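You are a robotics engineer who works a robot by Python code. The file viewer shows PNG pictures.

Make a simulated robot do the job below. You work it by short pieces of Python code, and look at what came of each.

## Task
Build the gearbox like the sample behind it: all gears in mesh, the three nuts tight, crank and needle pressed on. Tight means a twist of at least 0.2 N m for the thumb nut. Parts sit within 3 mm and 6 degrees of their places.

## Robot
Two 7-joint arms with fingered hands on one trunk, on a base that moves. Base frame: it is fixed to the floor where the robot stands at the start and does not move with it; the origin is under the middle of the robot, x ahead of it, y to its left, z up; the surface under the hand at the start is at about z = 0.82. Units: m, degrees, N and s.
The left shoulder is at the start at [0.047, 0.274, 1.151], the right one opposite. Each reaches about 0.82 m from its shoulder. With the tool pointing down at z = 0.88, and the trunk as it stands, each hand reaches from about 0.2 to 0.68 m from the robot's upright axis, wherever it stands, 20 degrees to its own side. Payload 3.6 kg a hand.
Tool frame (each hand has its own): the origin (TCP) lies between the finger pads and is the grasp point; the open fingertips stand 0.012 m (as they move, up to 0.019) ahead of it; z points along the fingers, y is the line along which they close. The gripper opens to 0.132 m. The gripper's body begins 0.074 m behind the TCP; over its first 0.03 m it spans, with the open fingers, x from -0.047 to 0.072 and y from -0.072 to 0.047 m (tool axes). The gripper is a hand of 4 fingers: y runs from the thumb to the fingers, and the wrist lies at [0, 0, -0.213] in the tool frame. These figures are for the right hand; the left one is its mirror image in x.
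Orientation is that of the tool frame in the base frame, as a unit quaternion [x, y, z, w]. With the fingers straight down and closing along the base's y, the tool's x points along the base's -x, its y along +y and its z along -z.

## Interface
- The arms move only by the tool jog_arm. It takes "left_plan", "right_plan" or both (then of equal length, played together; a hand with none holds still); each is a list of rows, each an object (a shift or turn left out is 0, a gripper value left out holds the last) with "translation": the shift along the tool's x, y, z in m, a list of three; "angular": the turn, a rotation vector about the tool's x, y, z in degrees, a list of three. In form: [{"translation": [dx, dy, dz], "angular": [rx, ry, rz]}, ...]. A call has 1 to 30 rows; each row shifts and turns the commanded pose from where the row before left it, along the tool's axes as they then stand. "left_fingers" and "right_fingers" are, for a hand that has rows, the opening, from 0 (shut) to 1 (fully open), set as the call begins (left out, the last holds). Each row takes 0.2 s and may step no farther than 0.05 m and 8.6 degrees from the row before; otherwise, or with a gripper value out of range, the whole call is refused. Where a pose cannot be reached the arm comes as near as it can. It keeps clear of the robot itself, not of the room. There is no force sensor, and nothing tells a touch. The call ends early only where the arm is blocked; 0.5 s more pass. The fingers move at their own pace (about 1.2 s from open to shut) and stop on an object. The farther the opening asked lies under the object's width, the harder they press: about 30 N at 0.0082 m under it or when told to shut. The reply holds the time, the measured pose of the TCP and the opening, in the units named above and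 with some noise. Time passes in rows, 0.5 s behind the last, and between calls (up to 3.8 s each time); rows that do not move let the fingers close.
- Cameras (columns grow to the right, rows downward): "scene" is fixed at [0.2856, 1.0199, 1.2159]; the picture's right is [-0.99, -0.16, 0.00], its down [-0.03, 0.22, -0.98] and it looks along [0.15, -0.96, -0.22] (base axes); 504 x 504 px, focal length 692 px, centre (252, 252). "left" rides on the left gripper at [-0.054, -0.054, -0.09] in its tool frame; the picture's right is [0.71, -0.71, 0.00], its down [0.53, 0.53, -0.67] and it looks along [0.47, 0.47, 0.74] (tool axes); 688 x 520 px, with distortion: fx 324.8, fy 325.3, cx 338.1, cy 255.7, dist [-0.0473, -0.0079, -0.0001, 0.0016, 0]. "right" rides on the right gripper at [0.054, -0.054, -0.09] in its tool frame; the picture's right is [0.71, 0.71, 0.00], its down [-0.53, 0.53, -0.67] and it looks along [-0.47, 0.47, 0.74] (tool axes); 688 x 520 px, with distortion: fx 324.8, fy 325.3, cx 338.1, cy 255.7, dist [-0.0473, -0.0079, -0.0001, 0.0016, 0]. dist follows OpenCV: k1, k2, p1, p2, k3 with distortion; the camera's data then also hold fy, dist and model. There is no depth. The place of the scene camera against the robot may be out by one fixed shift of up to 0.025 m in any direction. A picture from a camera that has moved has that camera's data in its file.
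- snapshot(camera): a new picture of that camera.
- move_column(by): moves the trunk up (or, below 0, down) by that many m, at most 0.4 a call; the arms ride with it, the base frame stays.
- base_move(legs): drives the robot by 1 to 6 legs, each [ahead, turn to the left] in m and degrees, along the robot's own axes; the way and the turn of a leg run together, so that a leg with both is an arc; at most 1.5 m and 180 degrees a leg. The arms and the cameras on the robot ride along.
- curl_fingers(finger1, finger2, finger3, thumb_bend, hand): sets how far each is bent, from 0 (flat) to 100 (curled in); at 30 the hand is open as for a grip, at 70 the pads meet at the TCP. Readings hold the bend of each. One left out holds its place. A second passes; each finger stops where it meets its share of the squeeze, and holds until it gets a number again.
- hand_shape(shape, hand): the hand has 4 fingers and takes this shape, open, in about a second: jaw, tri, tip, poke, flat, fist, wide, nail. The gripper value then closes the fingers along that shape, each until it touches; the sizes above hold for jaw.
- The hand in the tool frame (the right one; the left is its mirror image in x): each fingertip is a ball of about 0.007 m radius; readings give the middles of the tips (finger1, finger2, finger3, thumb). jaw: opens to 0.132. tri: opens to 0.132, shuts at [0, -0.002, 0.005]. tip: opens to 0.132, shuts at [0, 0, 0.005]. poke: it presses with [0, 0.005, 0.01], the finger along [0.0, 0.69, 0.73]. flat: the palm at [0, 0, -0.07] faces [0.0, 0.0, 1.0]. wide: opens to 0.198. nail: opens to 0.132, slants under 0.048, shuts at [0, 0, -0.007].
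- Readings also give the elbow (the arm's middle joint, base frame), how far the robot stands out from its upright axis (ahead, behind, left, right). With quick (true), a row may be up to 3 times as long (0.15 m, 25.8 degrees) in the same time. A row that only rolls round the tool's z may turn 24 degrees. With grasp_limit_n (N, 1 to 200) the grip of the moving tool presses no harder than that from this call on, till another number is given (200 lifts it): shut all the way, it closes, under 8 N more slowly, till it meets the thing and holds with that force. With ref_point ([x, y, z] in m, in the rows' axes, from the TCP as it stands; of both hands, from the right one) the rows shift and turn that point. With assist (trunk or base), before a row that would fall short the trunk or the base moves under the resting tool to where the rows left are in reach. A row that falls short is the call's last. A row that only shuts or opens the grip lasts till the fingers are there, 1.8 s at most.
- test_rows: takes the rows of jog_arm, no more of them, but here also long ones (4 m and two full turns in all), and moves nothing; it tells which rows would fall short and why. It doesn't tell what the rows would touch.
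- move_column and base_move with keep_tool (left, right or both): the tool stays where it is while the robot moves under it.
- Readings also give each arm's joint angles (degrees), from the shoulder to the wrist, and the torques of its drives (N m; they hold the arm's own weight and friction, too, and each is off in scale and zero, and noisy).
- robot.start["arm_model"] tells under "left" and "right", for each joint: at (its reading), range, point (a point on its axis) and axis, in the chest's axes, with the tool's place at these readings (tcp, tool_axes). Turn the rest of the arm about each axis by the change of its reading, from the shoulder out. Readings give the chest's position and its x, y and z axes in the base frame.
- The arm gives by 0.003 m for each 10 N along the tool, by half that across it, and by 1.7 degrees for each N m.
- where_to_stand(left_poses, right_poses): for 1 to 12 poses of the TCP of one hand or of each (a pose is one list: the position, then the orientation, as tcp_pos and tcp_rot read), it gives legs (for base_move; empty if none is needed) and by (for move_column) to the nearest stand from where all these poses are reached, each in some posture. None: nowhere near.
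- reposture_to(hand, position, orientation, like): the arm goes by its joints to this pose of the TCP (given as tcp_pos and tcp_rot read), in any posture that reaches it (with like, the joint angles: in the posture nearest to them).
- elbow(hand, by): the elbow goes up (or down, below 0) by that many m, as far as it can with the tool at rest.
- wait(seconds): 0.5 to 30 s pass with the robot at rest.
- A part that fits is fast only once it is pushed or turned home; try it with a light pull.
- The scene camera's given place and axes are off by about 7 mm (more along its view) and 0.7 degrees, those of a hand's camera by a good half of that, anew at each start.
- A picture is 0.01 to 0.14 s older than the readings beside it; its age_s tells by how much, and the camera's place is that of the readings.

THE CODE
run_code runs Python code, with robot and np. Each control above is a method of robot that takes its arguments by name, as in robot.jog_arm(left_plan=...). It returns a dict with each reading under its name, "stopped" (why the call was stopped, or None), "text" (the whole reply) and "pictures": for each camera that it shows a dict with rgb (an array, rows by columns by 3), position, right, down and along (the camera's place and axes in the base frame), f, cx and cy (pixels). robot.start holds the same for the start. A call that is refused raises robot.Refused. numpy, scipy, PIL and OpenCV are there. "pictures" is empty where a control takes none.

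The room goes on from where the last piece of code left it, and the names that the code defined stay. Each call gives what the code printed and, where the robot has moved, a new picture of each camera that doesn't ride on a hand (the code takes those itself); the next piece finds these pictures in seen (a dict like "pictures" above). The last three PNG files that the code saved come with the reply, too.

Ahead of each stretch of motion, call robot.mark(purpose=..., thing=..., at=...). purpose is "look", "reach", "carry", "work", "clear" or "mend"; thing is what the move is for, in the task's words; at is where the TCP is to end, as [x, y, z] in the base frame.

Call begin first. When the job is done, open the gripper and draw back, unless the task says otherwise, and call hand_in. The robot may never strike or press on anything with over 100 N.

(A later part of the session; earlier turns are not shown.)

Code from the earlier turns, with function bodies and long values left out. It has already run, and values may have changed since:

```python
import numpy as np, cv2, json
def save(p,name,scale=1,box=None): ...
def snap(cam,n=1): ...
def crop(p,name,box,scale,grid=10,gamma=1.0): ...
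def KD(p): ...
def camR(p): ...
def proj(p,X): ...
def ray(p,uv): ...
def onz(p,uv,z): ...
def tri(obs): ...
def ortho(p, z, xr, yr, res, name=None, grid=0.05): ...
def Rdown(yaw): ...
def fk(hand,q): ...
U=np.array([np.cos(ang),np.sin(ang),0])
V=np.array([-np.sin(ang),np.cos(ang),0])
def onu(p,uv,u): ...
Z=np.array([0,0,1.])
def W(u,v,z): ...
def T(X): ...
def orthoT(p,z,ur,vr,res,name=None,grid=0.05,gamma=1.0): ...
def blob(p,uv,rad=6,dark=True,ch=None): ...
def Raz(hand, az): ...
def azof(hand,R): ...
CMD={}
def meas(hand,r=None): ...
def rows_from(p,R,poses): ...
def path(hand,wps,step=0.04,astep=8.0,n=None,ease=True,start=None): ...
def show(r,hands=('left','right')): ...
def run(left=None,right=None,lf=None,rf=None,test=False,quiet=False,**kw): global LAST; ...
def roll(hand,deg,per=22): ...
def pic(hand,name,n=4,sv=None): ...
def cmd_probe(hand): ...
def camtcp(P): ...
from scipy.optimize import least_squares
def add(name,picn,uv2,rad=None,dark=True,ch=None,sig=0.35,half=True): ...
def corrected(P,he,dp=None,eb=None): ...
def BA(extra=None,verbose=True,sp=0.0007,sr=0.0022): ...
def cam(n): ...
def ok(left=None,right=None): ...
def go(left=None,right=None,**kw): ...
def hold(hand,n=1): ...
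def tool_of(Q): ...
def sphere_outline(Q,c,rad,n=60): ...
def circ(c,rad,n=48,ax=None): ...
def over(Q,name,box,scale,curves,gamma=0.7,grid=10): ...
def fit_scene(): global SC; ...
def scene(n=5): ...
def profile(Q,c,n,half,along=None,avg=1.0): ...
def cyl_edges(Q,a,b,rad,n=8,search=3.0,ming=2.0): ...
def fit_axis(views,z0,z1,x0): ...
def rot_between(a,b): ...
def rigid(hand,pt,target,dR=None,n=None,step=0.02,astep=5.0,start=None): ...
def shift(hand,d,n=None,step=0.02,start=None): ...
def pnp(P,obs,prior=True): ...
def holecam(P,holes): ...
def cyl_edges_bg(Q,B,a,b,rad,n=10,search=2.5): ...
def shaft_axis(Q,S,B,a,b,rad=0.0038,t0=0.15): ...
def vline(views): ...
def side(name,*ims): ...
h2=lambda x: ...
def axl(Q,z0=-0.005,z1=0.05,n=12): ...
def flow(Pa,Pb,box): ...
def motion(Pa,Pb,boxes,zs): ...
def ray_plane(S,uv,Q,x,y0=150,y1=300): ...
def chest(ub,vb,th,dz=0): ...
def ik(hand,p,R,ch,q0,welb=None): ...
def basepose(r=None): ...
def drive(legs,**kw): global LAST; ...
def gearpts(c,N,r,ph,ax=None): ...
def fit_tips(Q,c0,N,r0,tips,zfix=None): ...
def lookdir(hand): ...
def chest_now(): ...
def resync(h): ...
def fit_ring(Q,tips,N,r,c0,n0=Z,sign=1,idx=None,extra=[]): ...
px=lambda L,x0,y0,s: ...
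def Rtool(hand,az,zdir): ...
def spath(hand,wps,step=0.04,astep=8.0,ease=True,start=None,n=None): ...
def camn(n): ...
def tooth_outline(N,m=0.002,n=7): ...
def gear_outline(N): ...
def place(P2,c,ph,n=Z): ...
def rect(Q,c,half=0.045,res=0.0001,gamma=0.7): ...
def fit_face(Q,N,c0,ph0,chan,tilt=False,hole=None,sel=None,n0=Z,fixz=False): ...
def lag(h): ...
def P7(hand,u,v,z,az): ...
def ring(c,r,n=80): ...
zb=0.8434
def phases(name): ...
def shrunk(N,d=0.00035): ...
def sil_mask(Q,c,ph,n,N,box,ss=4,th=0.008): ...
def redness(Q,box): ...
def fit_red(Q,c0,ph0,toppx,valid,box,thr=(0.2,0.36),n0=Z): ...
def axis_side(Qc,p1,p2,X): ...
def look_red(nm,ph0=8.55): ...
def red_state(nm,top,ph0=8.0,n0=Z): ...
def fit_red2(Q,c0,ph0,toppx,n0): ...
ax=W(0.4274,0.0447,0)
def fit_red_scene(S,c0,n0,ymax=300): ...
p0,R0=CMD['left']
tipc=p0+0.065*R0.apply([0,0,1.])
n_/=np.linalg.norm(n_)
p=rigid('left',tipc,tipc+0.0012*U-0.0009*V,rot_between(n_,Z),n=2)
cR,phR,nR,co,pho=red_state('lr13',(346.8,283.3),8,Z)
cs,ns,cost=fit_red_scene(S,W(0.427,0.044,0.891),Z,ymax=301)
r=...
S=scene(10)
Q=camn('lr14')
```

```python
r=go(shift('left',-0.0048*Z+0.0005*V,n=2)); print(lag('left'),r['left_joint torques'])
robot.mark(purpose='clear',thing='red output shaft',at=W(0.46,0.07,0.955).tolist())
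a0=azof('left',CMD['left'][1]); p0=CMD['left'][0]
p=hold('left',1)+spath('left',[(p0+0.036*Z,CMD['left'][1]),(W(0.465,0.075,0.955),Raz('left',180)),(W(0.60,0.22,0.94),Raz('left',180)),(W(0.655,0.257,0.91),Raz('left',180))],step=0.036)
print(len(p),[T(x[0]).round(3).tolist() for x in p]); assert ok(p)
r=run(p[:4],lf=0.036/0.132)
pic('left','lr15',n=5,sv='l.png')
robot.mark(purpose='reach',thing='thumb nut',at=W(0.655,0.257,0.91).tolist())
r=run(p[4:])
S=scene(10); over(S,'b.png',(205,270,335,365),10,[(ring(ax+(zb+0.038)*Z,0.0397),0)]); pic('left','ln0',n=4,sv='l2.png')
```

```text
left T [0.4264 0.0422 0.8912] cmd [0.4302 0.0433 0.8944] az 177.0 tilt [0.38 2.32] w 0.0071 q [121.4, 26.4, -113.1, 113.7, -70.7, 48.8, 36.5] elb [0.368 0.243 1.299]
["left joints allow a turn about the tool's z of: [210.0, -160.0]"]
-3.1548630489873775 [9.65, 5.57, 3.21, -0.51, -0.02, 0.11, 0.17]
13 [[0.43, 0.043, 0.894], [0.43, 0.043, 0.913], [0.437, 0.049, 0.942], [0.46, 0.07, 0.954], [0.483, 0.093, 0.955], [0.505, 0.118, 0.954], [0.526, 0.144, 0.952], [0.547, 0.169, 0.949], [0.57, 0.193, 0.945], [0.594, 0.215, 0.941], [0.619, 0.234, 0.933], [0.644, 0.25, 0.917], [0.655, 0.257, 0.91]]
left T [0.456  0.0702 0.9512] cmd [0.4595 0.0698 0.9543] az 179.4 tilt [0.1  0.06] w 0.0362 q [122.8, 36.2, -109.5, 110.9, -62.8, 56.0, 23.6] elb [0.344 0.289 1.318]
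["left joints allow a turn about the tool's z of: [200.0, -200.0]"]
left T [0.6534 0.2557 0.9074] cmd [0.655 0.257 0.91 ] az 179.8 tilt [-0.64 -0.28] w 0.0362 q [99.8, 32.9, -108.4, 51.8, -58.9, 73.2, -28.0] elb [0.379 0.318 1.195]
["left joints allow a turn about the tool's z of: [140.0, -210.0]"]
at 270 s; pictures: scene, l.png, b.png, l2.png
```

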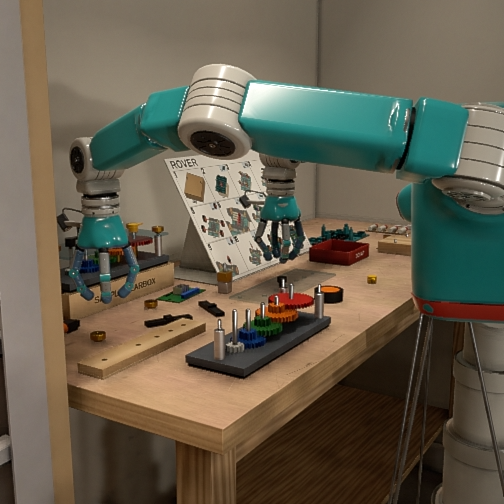

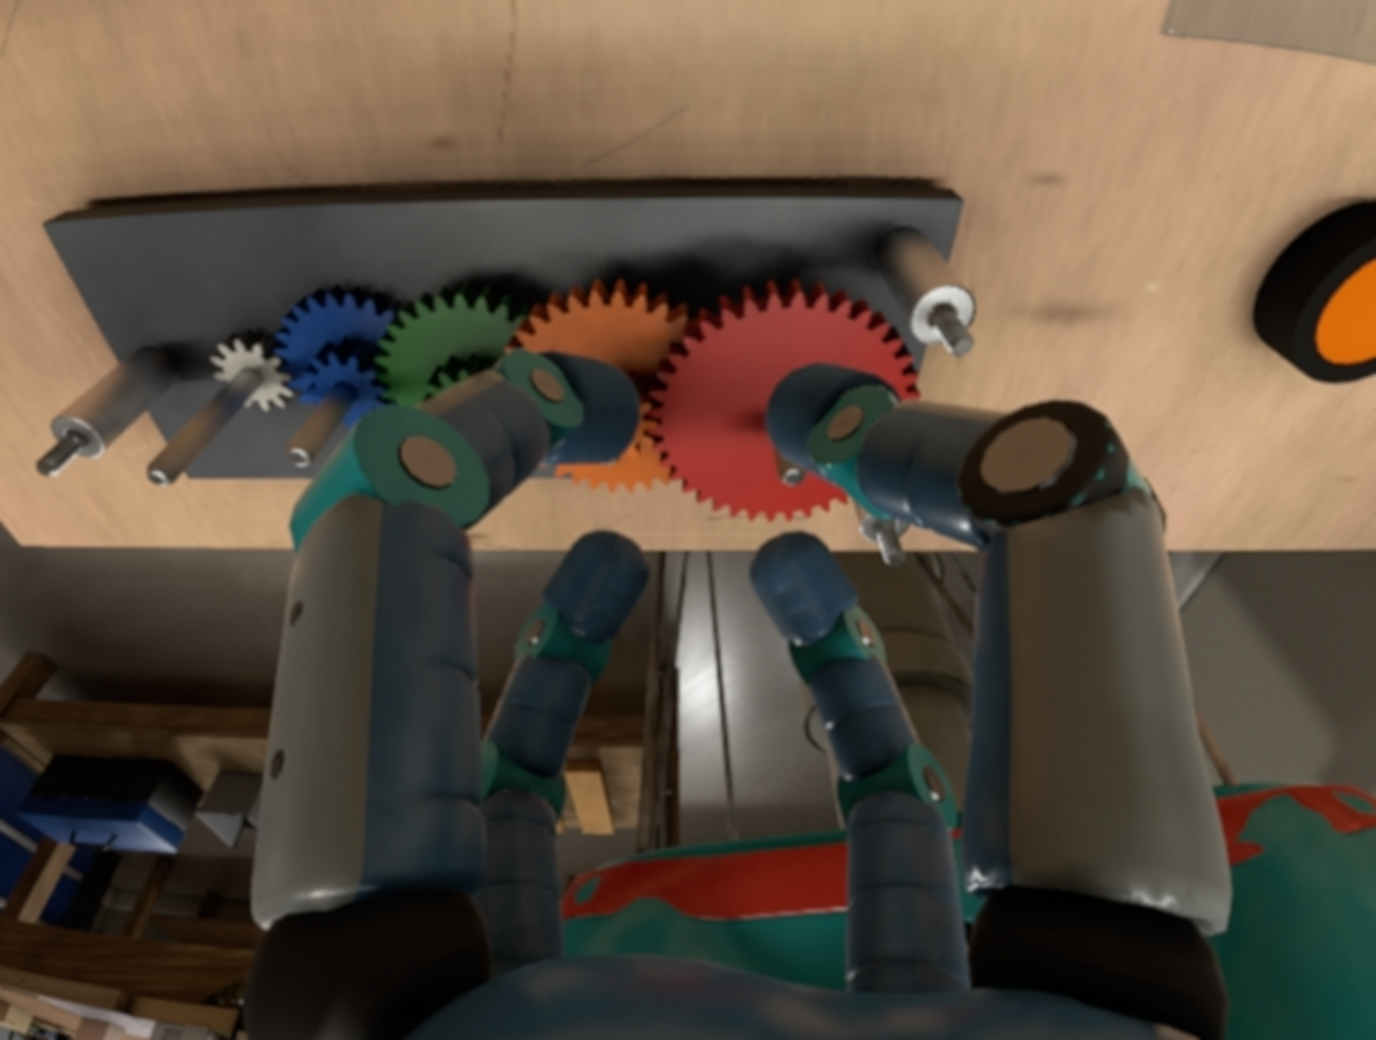

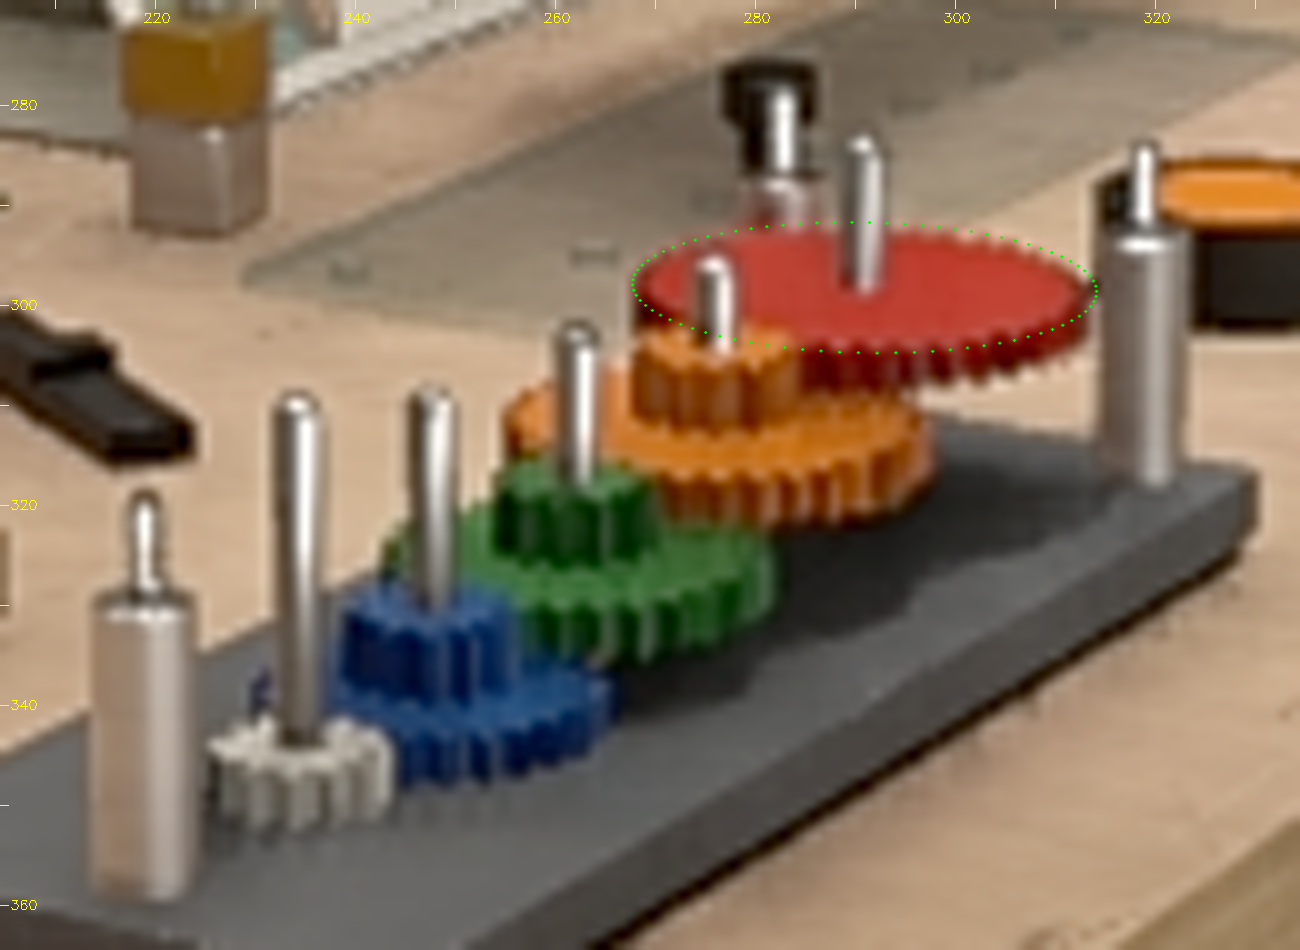

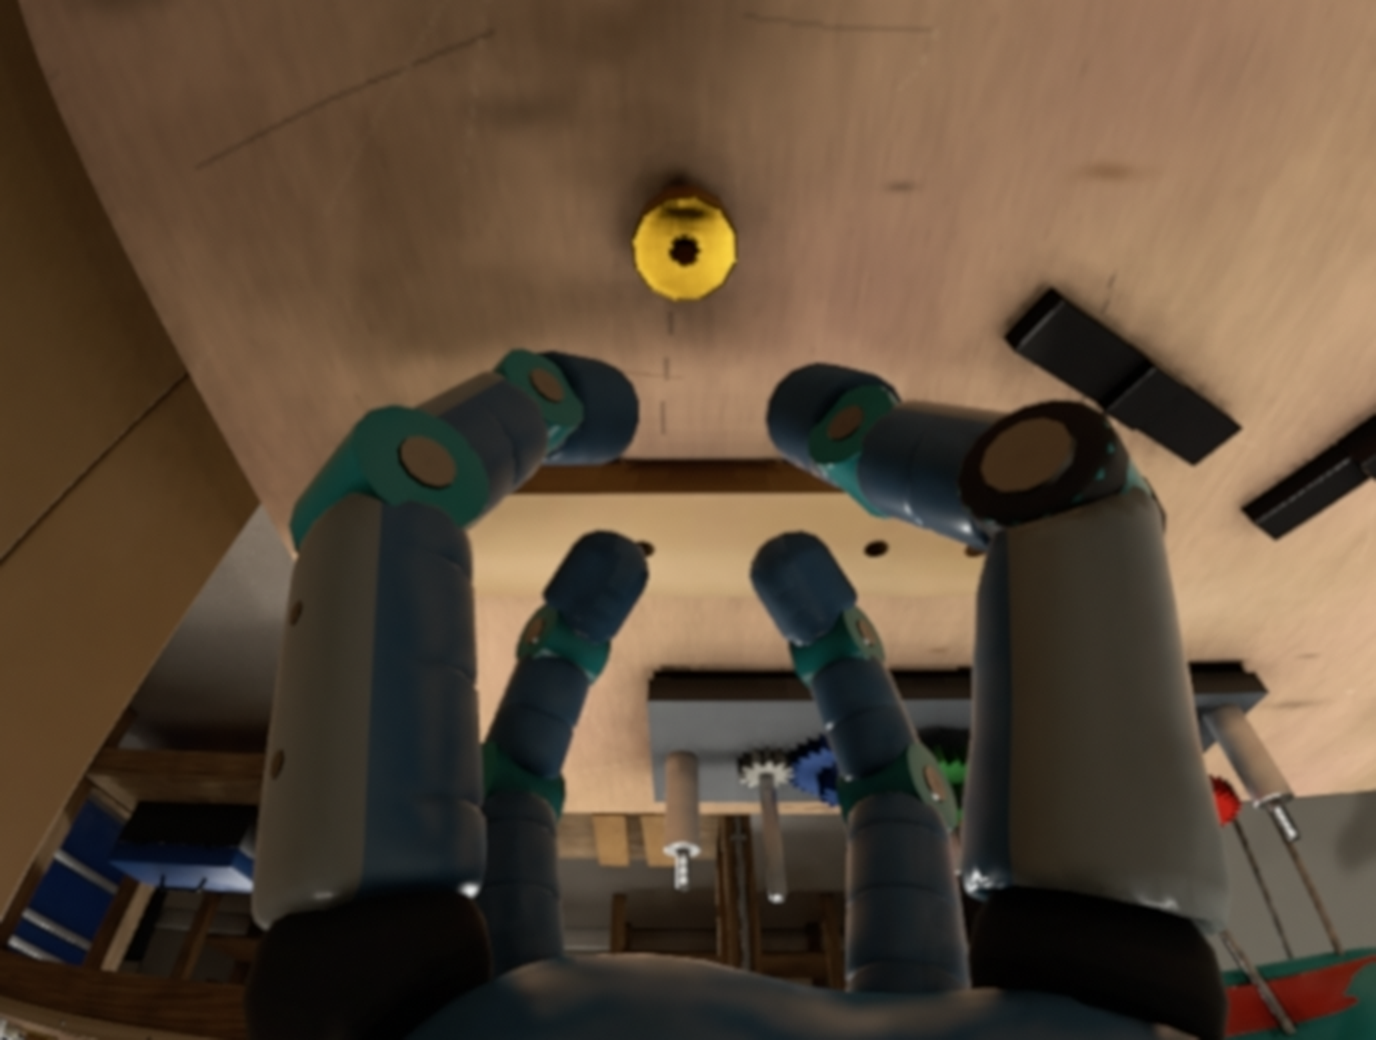

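```python
pic('right','rk2',n=8); Q=camn('rk2')
a=crop(Q,'a.png',(50,55,400,270),4,gamma=0.8); b=crop(Q,'b.png',(340,55,688,270),4,gamma=0.8)
crop(Q,'c.png',(300,150,375,225),12,gamma=0.45); print(T(meas('right')[0]),T(Q['position']))
```

```text
[ 0.5784 -0.1864  0.8926] [ 0.6513 -0.1864  0.9846]
at 270 s; pictures: a.png, b.png, c.png
```

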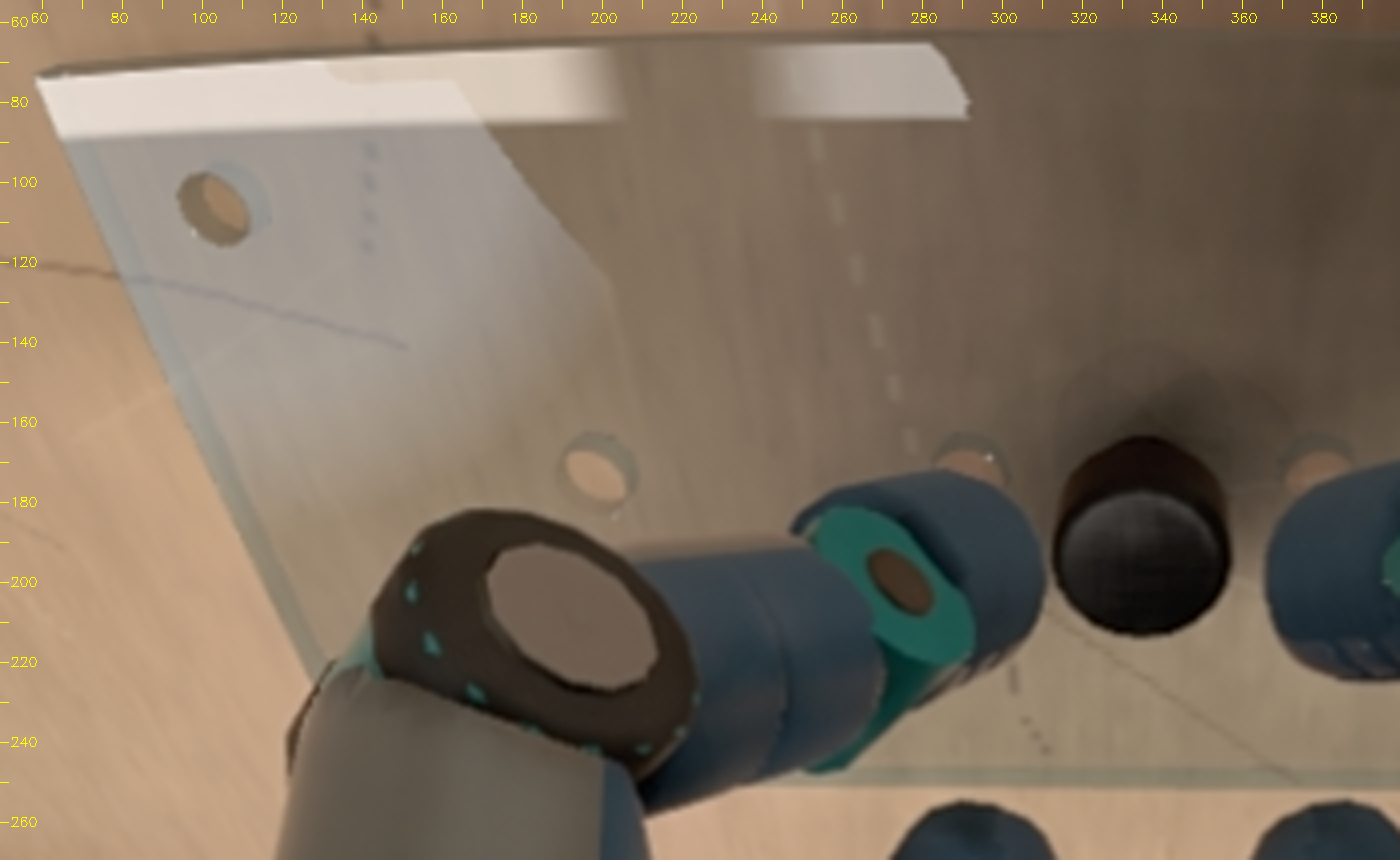

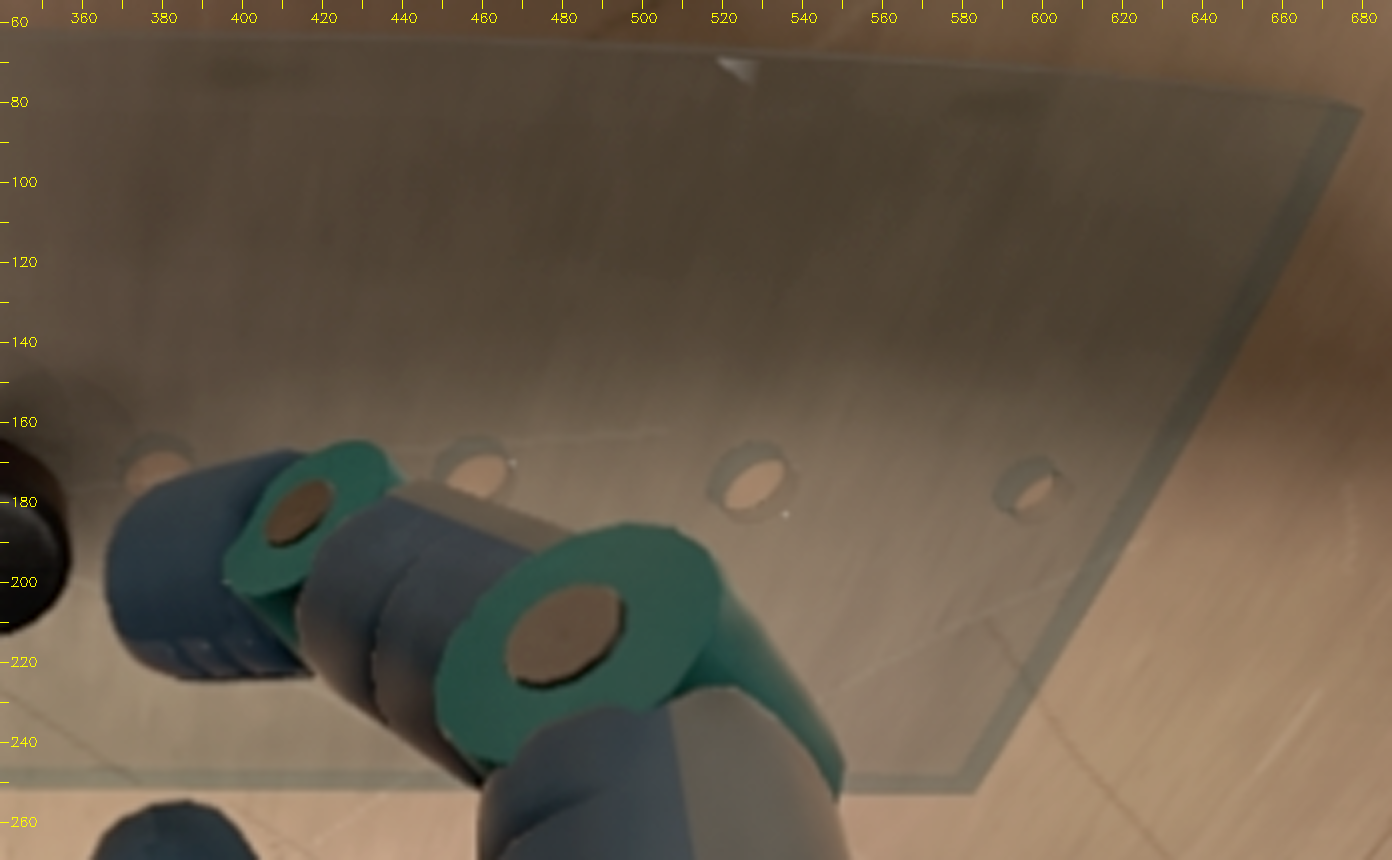

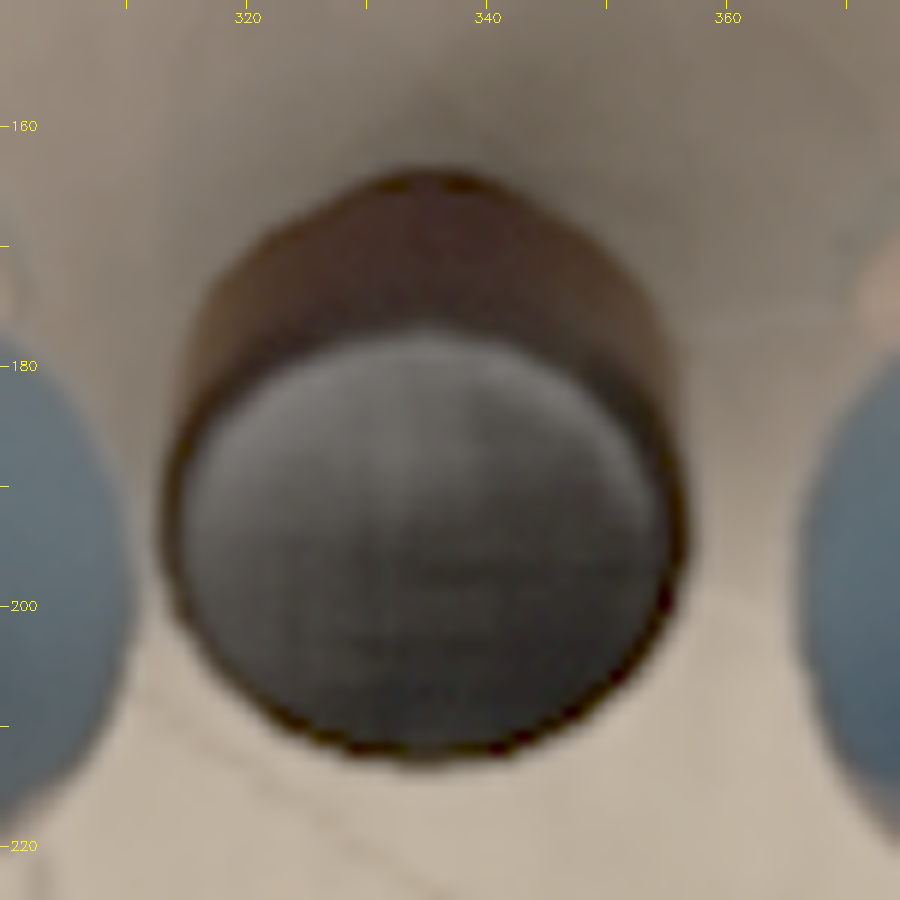

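```python
zt=0.8262
hp={'sN':(102.6,106.7),'t5':(197.3,174.0),'t1':(528.8,176.8),'t0':(598.8,177.5),'c1':(58,73.8),'c2':(680.2,82),'c3':(583,253.3)}
for k,v in hp.items(): print(k,T(onz(Q,v,zt)))
print('stud hole dia',np.linalg.norm(onz(Q,(93.8,104),zt)-onz(Q,(111.8,109.5),zt)),'shaft hole',np.linalg.norm(onz(Q,(188.6,172),zt)-onz(Q,(206.5,176.5),zt)))
for z in (0.846,0.85,0.854,0.858):
    c=onz(Q,(335.2,195),z); print(z,T(c),np.linalg.norm(onz(Q,(313,195),z)-onz(Q,(357.3,195),z)))
Ql=camn('l_fall2'); crop(Ql,'a.png',(10,15,110,100),10,gamma=0.5)
S=scene(10); print(proj(S,[W(0.573,-0.184,z+0.003) for z in (0.826,0.84,0.85,0.856)]))
kn=W(0.573,-0.1843,0)
over(Ql,'a.png',(10,15,110,100),10,[(ring(kn+0.856*Z,0.010,40),0),(ring(kn+0.844*Z,0.010,40),0),(ring(kn+0.8262*Z,0.006,30),1)],gamma=0.5);
```

```text
sN [ 0.6069 -0.0731  0.8262]
t5 [ 0.5709 -0.1106  0.8262]
t1 [ 0.5708 -0.2895  0.8262]
t0 [ 0.5715 -0.3296  0.8262]
c1 [ 0.6227 -0.0573  0.8262]
c2 [ 0.6233 -0.3473  0.8262]
c3 [ 0.5168 -0.348   0.8262]
stud hole dia 0.008577633188550541 shaft hole 0.009509427425940381
0.846 [ 0.5698 -0.185   0.846 ] 0.021599157207772994
0.85 [ 0.5721 -0.185   0.85  ] 0.020975744445691075
0.854 [ 0.5745 -0.1851  0.854 ] 0.020352331683609125
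0.858 [ 0.5768 -0.1851  0.858 ] 0.019728918921527176
[[281.3701 285.7221]
 [281.4476 279.3104]
 [281.5031 274.7142]
 [281.5365 271.95  ]]
at 270 s; pictures: a.png
```

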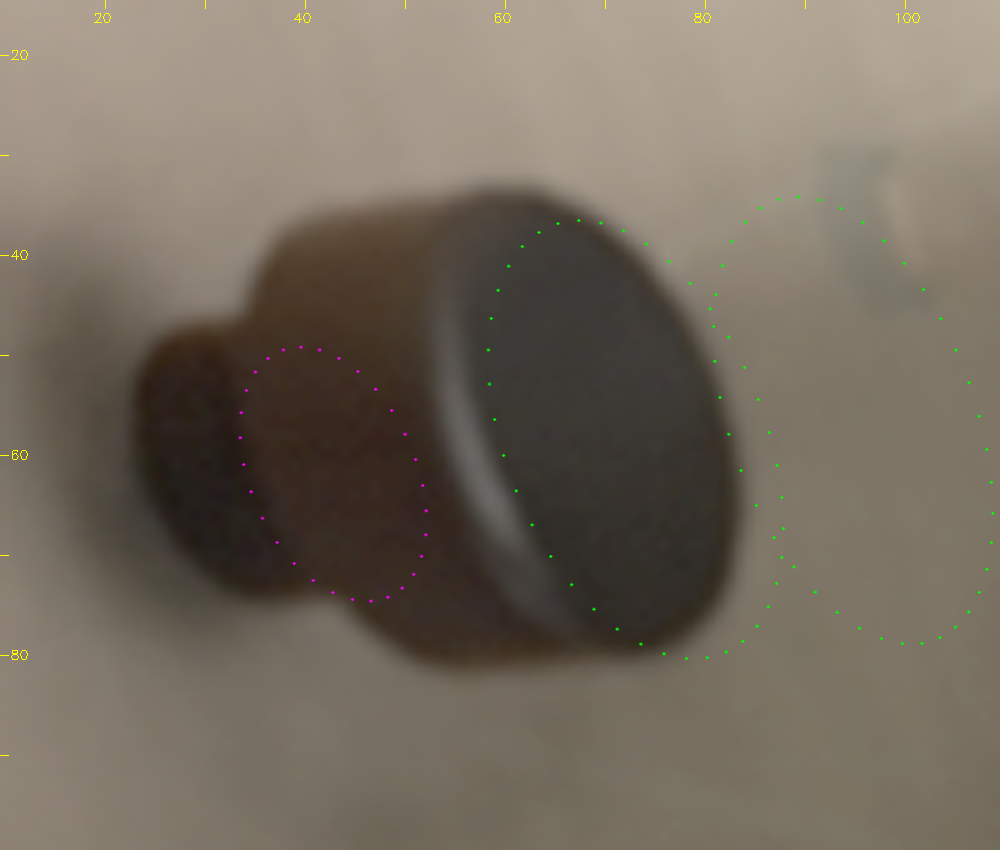

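```python
robot.mark(purpose='reach',thing='top plate',at=W(0.572,-0.1845,0.840).tolist())
r=go(None,path('right',[(W(0.5722,-0.1838,0.865),180),(W(0.5722,-0.1838,0.8432),180)],step=0.016),rf=0.035/0.132); print(lag('right'),r['right_joint torques'])
pic('right','rk3',n=4); Q=camn('rk3'); crop(Q,'a.png',(250,160,430,320),6,gamma=0.5)
S=scene(4); crop(S,'b.png',(250,245,315,305),16,gamma=0.6);
```

```text
right T [ 0.5715 -0.1824  0.8426] cmd [ 0.5722 -0.1838  0.8432] az 180.2 tilt [0.13 0.09] w 0.0346 q [71.4, 56.2, -75.1, 110.6, -98.5, 80.7, 37.5] elb [ 0.508 -0.462  1.106]
["right joints allow a turn about the tool's z of: [130.0, -210.0]"]
-0.5999999999999339 [11.78, 4.54, 5.77, 0.65, -0.03, -0.03, 0.02]
at 271 s; pictures: scene, a.png, b.png
```

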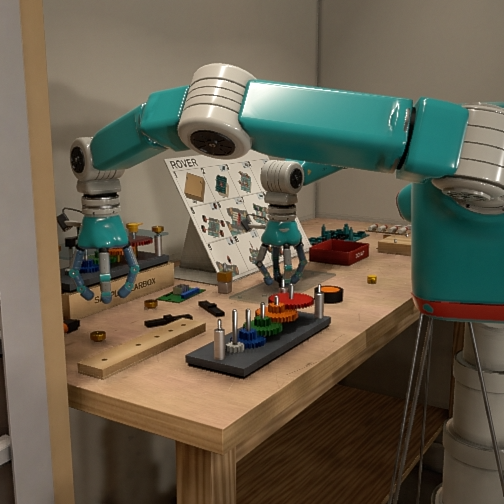

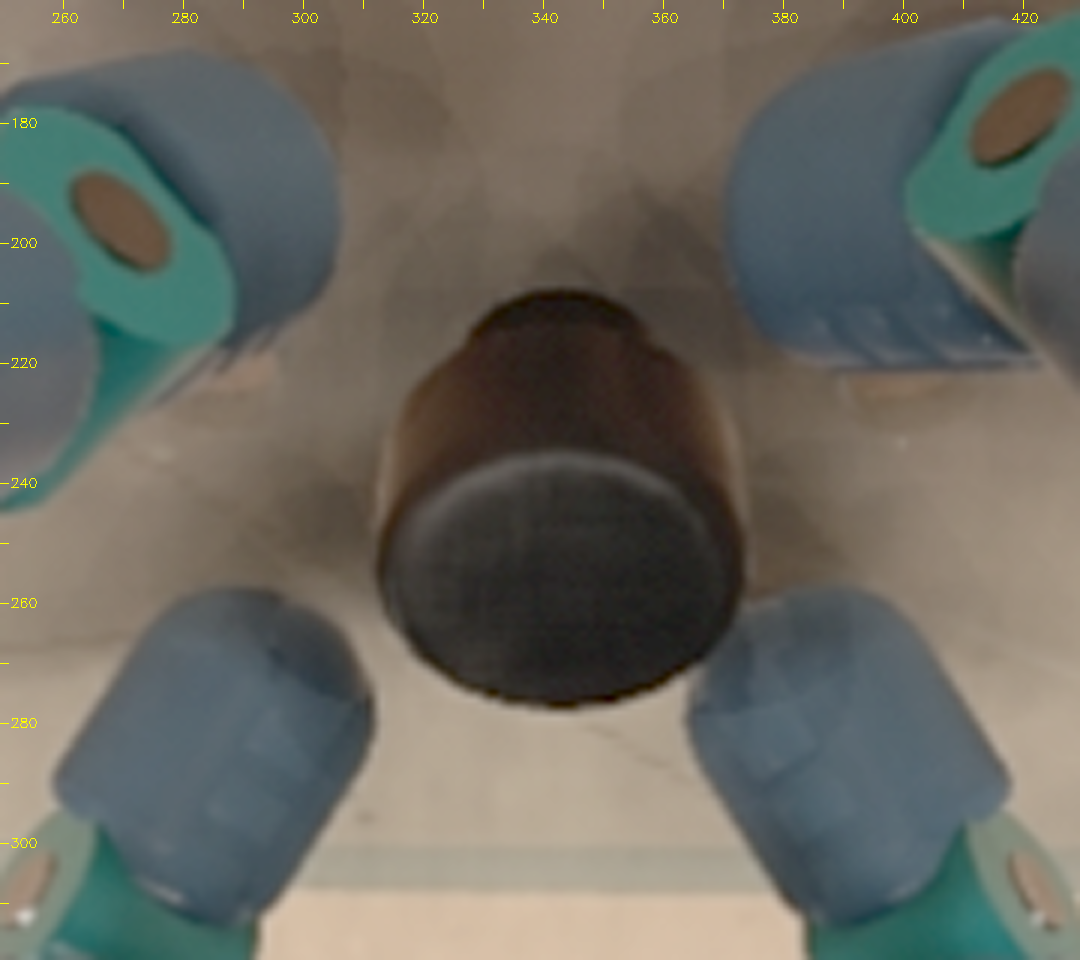

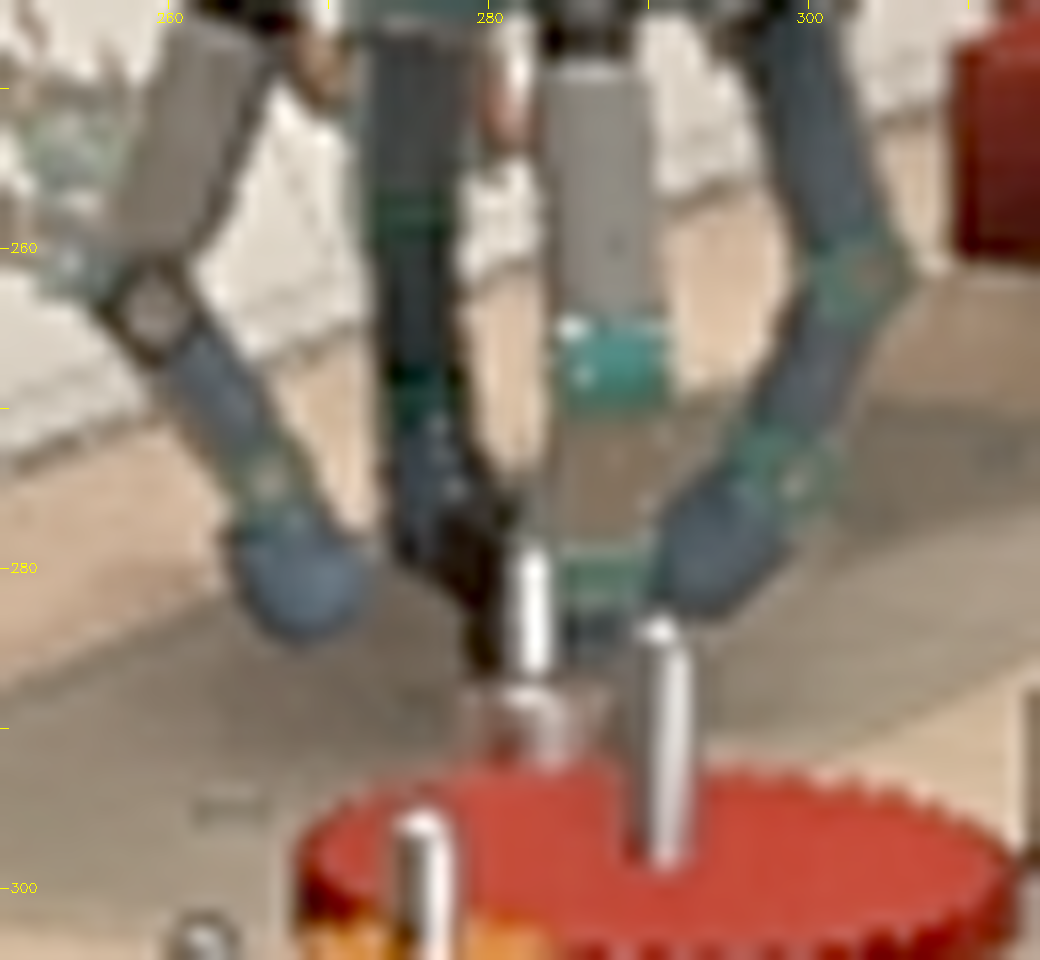

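```python
r=go(None,path('right',[(W(0.5731,-0.1850,0.8410),180)],n=2)); print(lag('right'),r['right_joint torques'])
r=run(None,hold('right',1),rf=0.0115/0.132); print(r['right_fingertips'],r['right_joint torques'])
pic('right','rk4',n=4); Q=camn('rk4'); crop(Q,'a.png',(250,160,430,320),6,gamma=0.5);
```

```text
right T [ 0.5736 -0.1838  0.8399] cmd [ 0.5731 -0.185   0.841 ] az 180.2 tilt [0.13 0.09] w 0.0346 q [71.2, 56.3, -75.2, 110.5, -98.7, 80.5, 37.3] elb [ 0.508 -0.462  1.106]
["right joints allow a turn about the tool's z of: [140.0, -210.0]"]
-1.0999999999999899 [11.57, 4.94, 5.43, 0.4, 0.04, -0.05, -0.01]
right T [ 0.5736 -0.1839  0.8394] cmd [ 0.5731 -0.185   0.841 ] az 180.2 tilt [0.13 0.09] w 0.0232 q [71.2, 56.3, -75.2, 110.5, -98.8, 80.5, 37.3] elb [ 0.507 -0.462  1.108]
["right joints allow a turn about the tool's z of: [140.0, -210.0]"]
[[0.0136, 0.0, 0.0027], [0.0009, 0.0149, 0.0029], [-0.0141, 0.0013, 0.0034], [-0.0002, -0.0128, 0.0035]] [12.42, 4.22, 6.22, 0.68, 0.03, -0.01, -0.02]
at 273 s; pictures: scene, a.png
```

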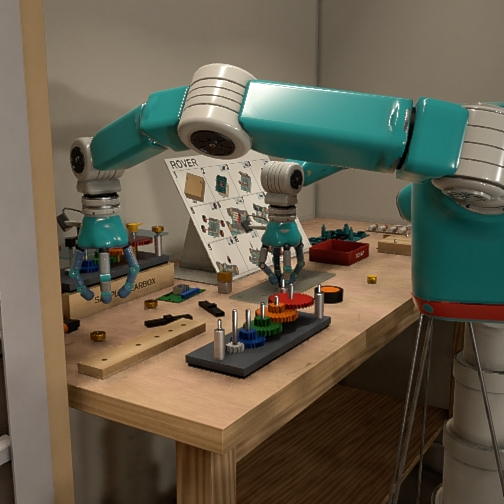

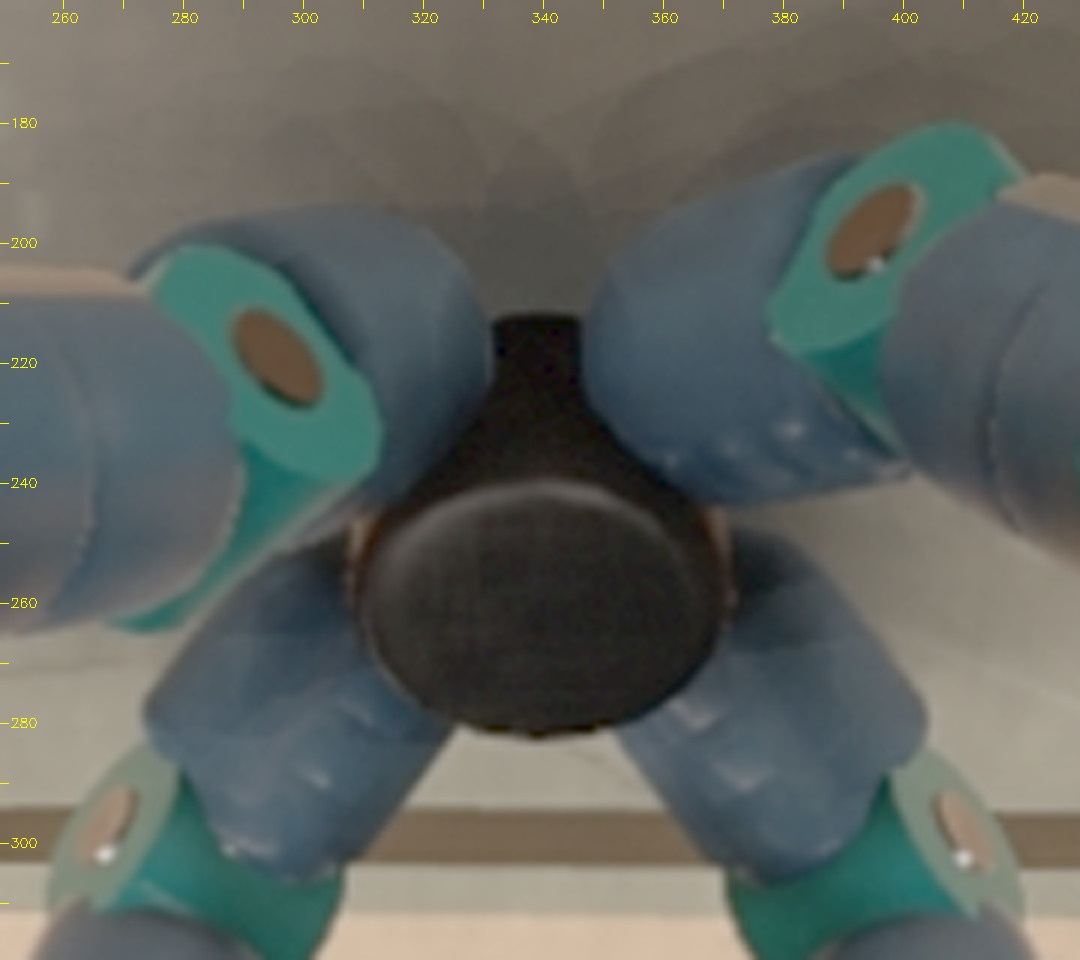

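```python
robot.mark(purpose='carry',thing='top plate',at=W(0.428,0.1177,0.903).tolist())
r=go(None,path('right',[(W(0.571,-0.185,0.885),180)],n=4)); print(r['right_fingertips'],r['right_joint torques'])
pic('right','rk5',n=6,sv='r.png'); Q=camn('rk5'); crop(Q,'a.png',(250,160,430,320),6,gamma=0.5)
S=scene(6); crop(S,'b.png',(215,225,350,305),9,gamma=0.7);
```

```text
right T [ 0.5703 -0.1854  0.8836] cmd [ 0.571 -0.185  0.885] az 180.1 tilt [0.16 0.2 ] w 0.0232 q [74.6, 58.8, -72.3, 113.2, -93.9, 84.1, 38.0] elb [ 0.505 -0.468  1.129]
["right joints allow a turn about the tool's z of: [130.0, -210.0]"]
[[0.0136, 0.0, 0.0027], [0.0009, 0.0149, 0.0029], [-0.0141, 0.0013, 0.0034], [-0.0002, -0.0128, 0.0035]] [12.07, 5.06, 6.24, 0.58, 0.0, -0.04, 0.0]
at 275 s; pictures: scene, r.png, a.png, b.png
```

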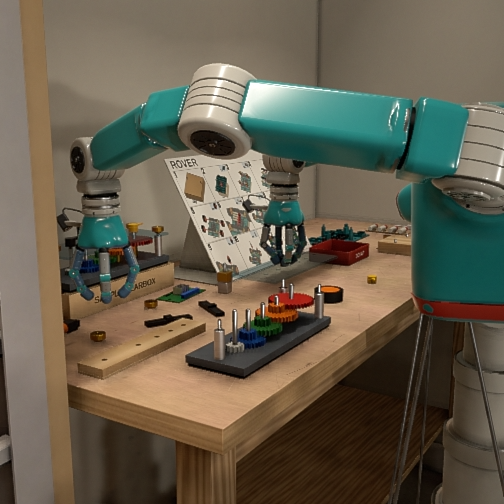

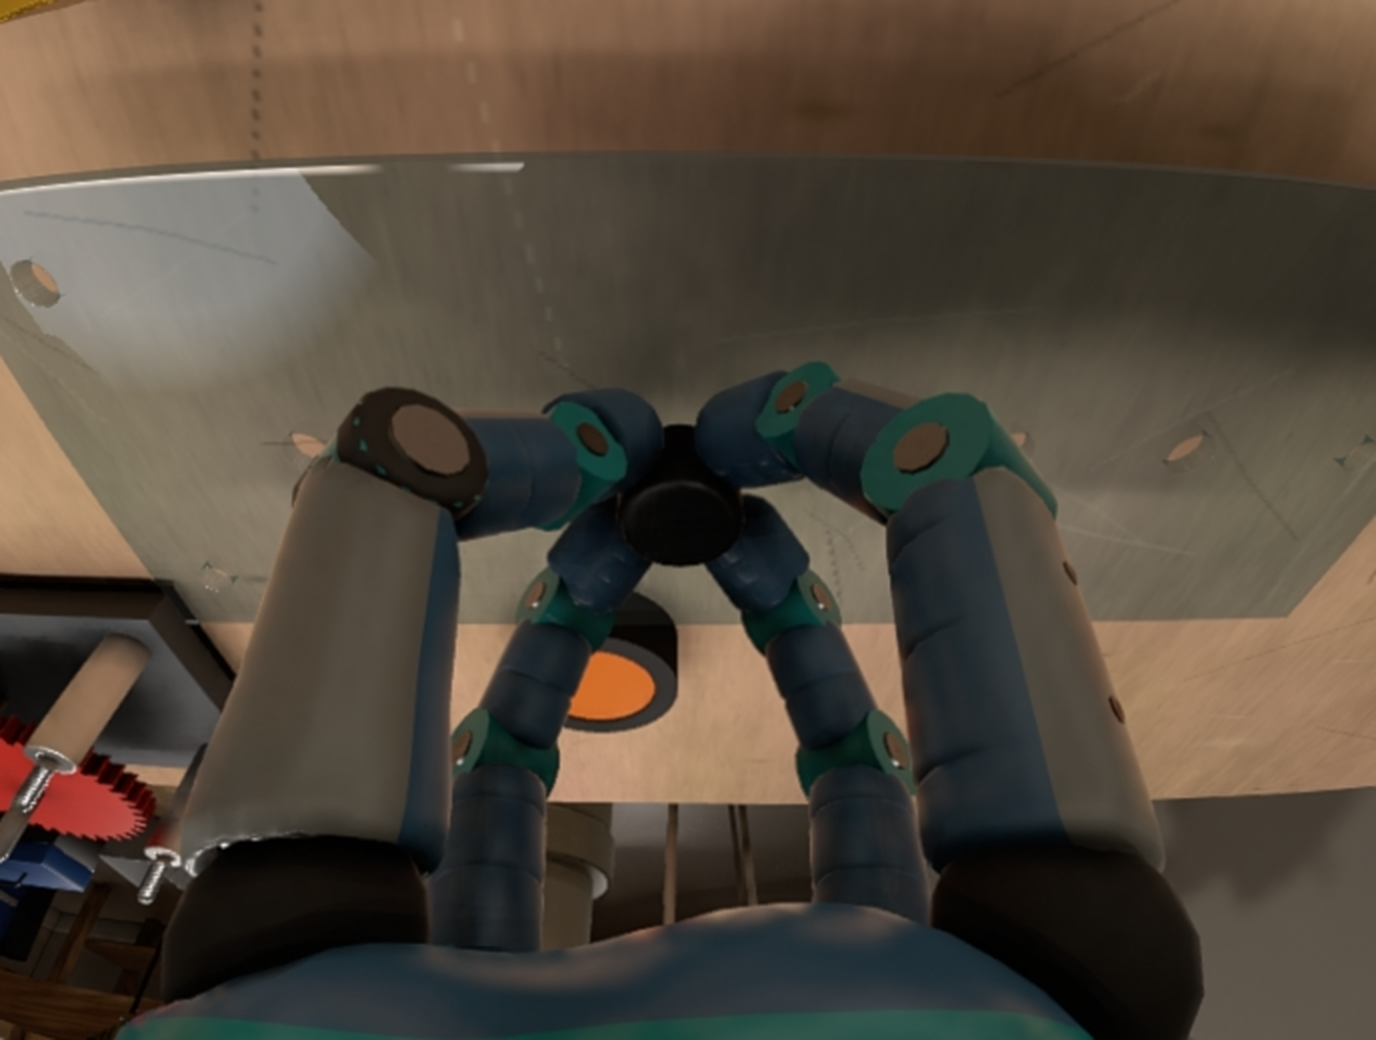

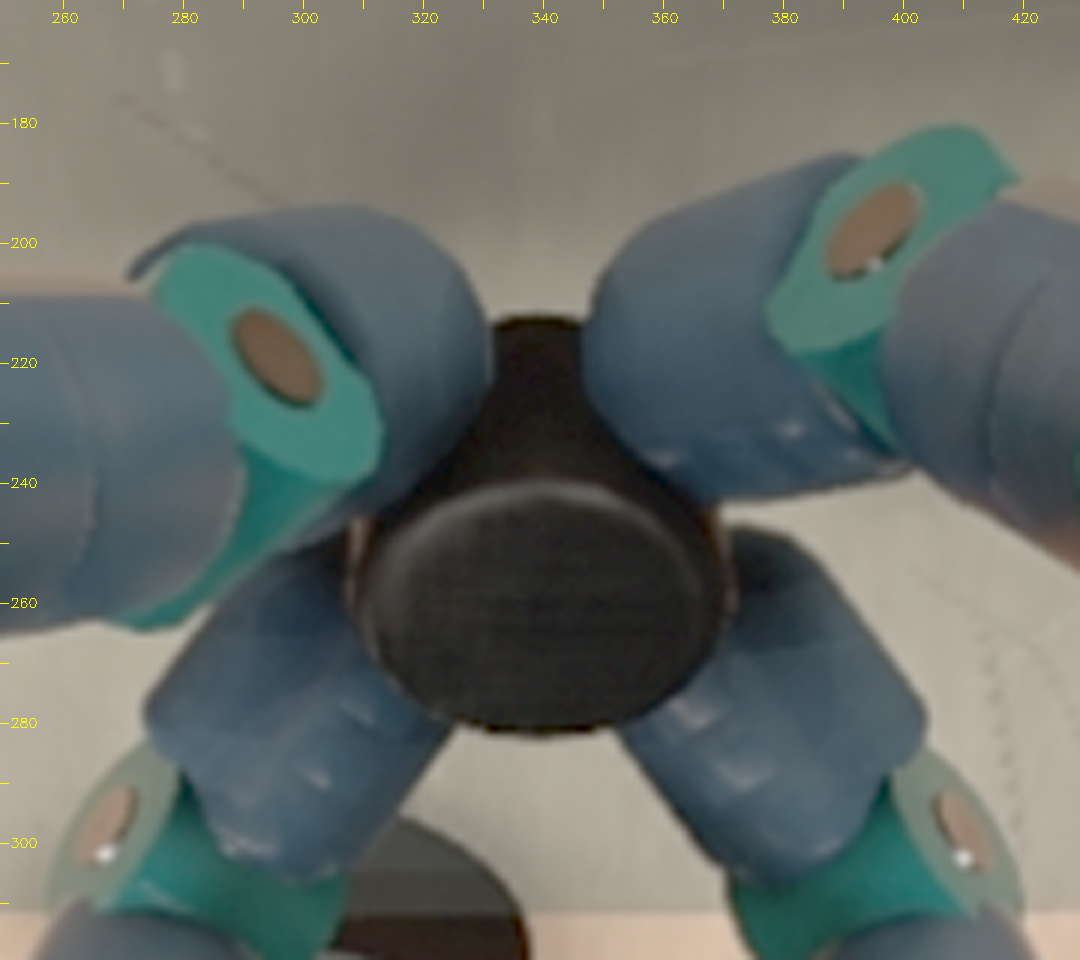

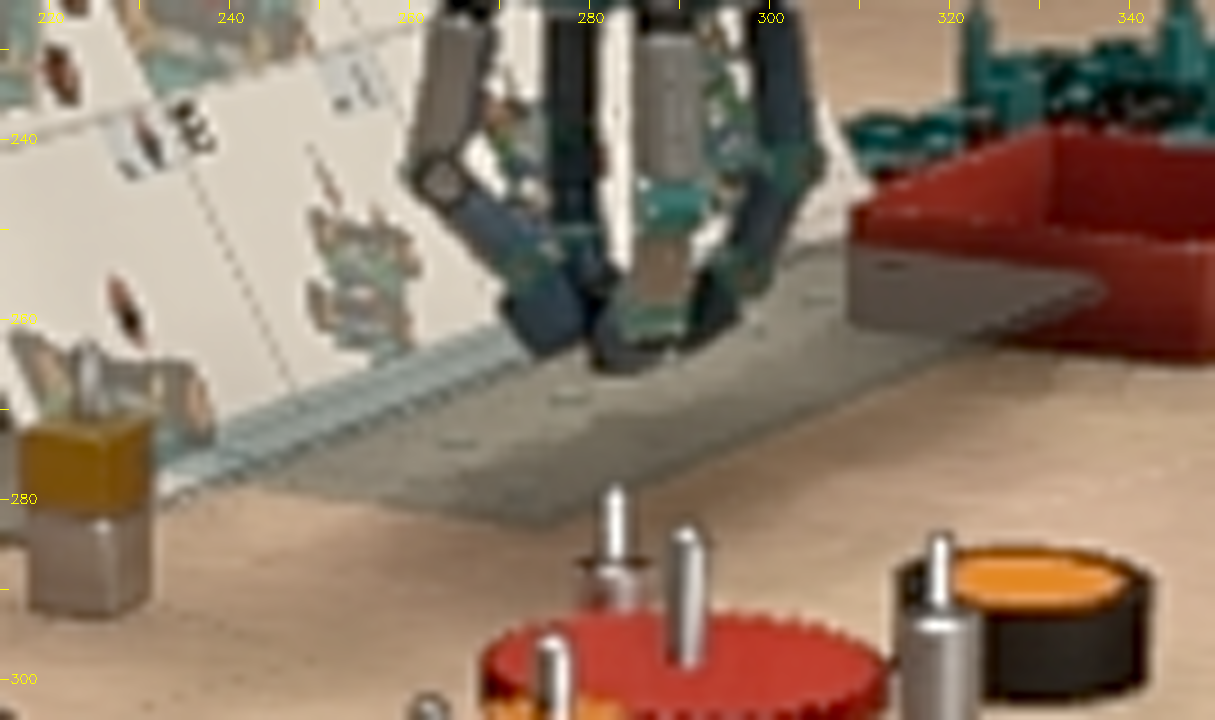

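```python
p=path('right',[(W(0.558,-0.172,0.925),196),(W(0.53,-0.09,0.947),262),(W(0.47,0.055,0.948),335),(W(0.432,0.112,0.943),357),(W(0.4280,0.1172,0.9305),360)],step=0.035,astep=8.2)
print(len(p))
pp=p+path('right',[(W(0.428,0.1172,0.90),360)],start=p[-1],n=1)
print(ok(None,pp))
# clearance of the plate's corners to the left hand and to tall things
cs_=np.array([[0.052,0.128],[-0.052,0.128],[0.052,-0.163],[-0.052,-0.163]])
for q,R in p[::3]:
    dR=R*CMD['right'][1].inv(); C=np.array([T(q+dR.apply(a*U+b*V)) for a,b in cs_]); print(T(q).round(3),'umin %.3f umax %.3f'%(C[:,0].min(),C[:,0].max()),'to left hand %.3f'%np.hypot(C[:,0]-0.655,C[:,1]-0.257).min())
```

```text
24
True
[ 0.567 -0.182  0.898] umin 0.506 umax 0.631 to left hand 0.311
[ 0.553 -0.159  0.932] umin 0.447 umax 0.675 to left hand 0.302
[ 0.544 -0.132  0.942] umin 0.412 umax 0.704 to left hand 0.322
[ 0.534 -0.1    0.947] umin 0.397 umax 0.705 to left hand 0.353
[ 0.519 -0.063  0.947] umin 0.385 umax 0.688 to left hand 0.245
[ 0.501 -0.018  0.948] umin 0.365 umax 0.666 to left hand 0.151
[0.479 0.033 0.948] umin 0.364 umax 0.614 to left hand 0.126
[0.446 0.093 0.946] umin 0.371 umax 0.528 to left hand 0.128
at 275 s; pictures: scene
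```

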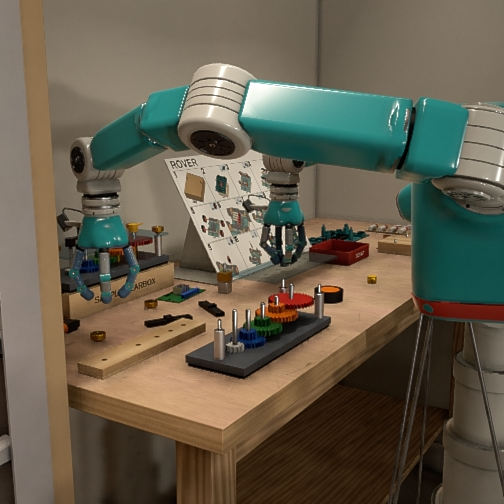

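```python
r=run(None,p); print(r['right_fingertips'],r['right_joint torques'])
pic('right','rp1',n=8,sv='r.png'); Q=camn('rp1')
S=scene(10); crop(S,'b.png',(180,255,340,365),8,gamma=0.7); pic('left','lp1',n=5); crop(camn('lp1'),'a.png',(280,340,440,490),8,gamma=0.7);
```

```text
right T [0.4277 0.1177 0.929 ] cmd [0.428  0.1172 0.9305] az 0.4 tilt [0.04 0.22] w 0.0237 q [95.8, 5.3, -72.6, 81.4, -90.4, 89.7, -117.0] elb [ 0.486 -0.167  1.145]
["right joints allow a turn about the tool's z of: [290.0, -50.0]"]
[[0.0136, 0.0, 0.0027], [0.0009, 0.0149, 0.0029], [-0.0141, 0.0013, 0.0034], [-0.0002, -0.0128, 0.0035]] [12.16, 4.67, 6.06, 0.47, 0.02, -0.11, 0.06]
at 280 s; pictures: scene, r.png, b.png, a.png
```

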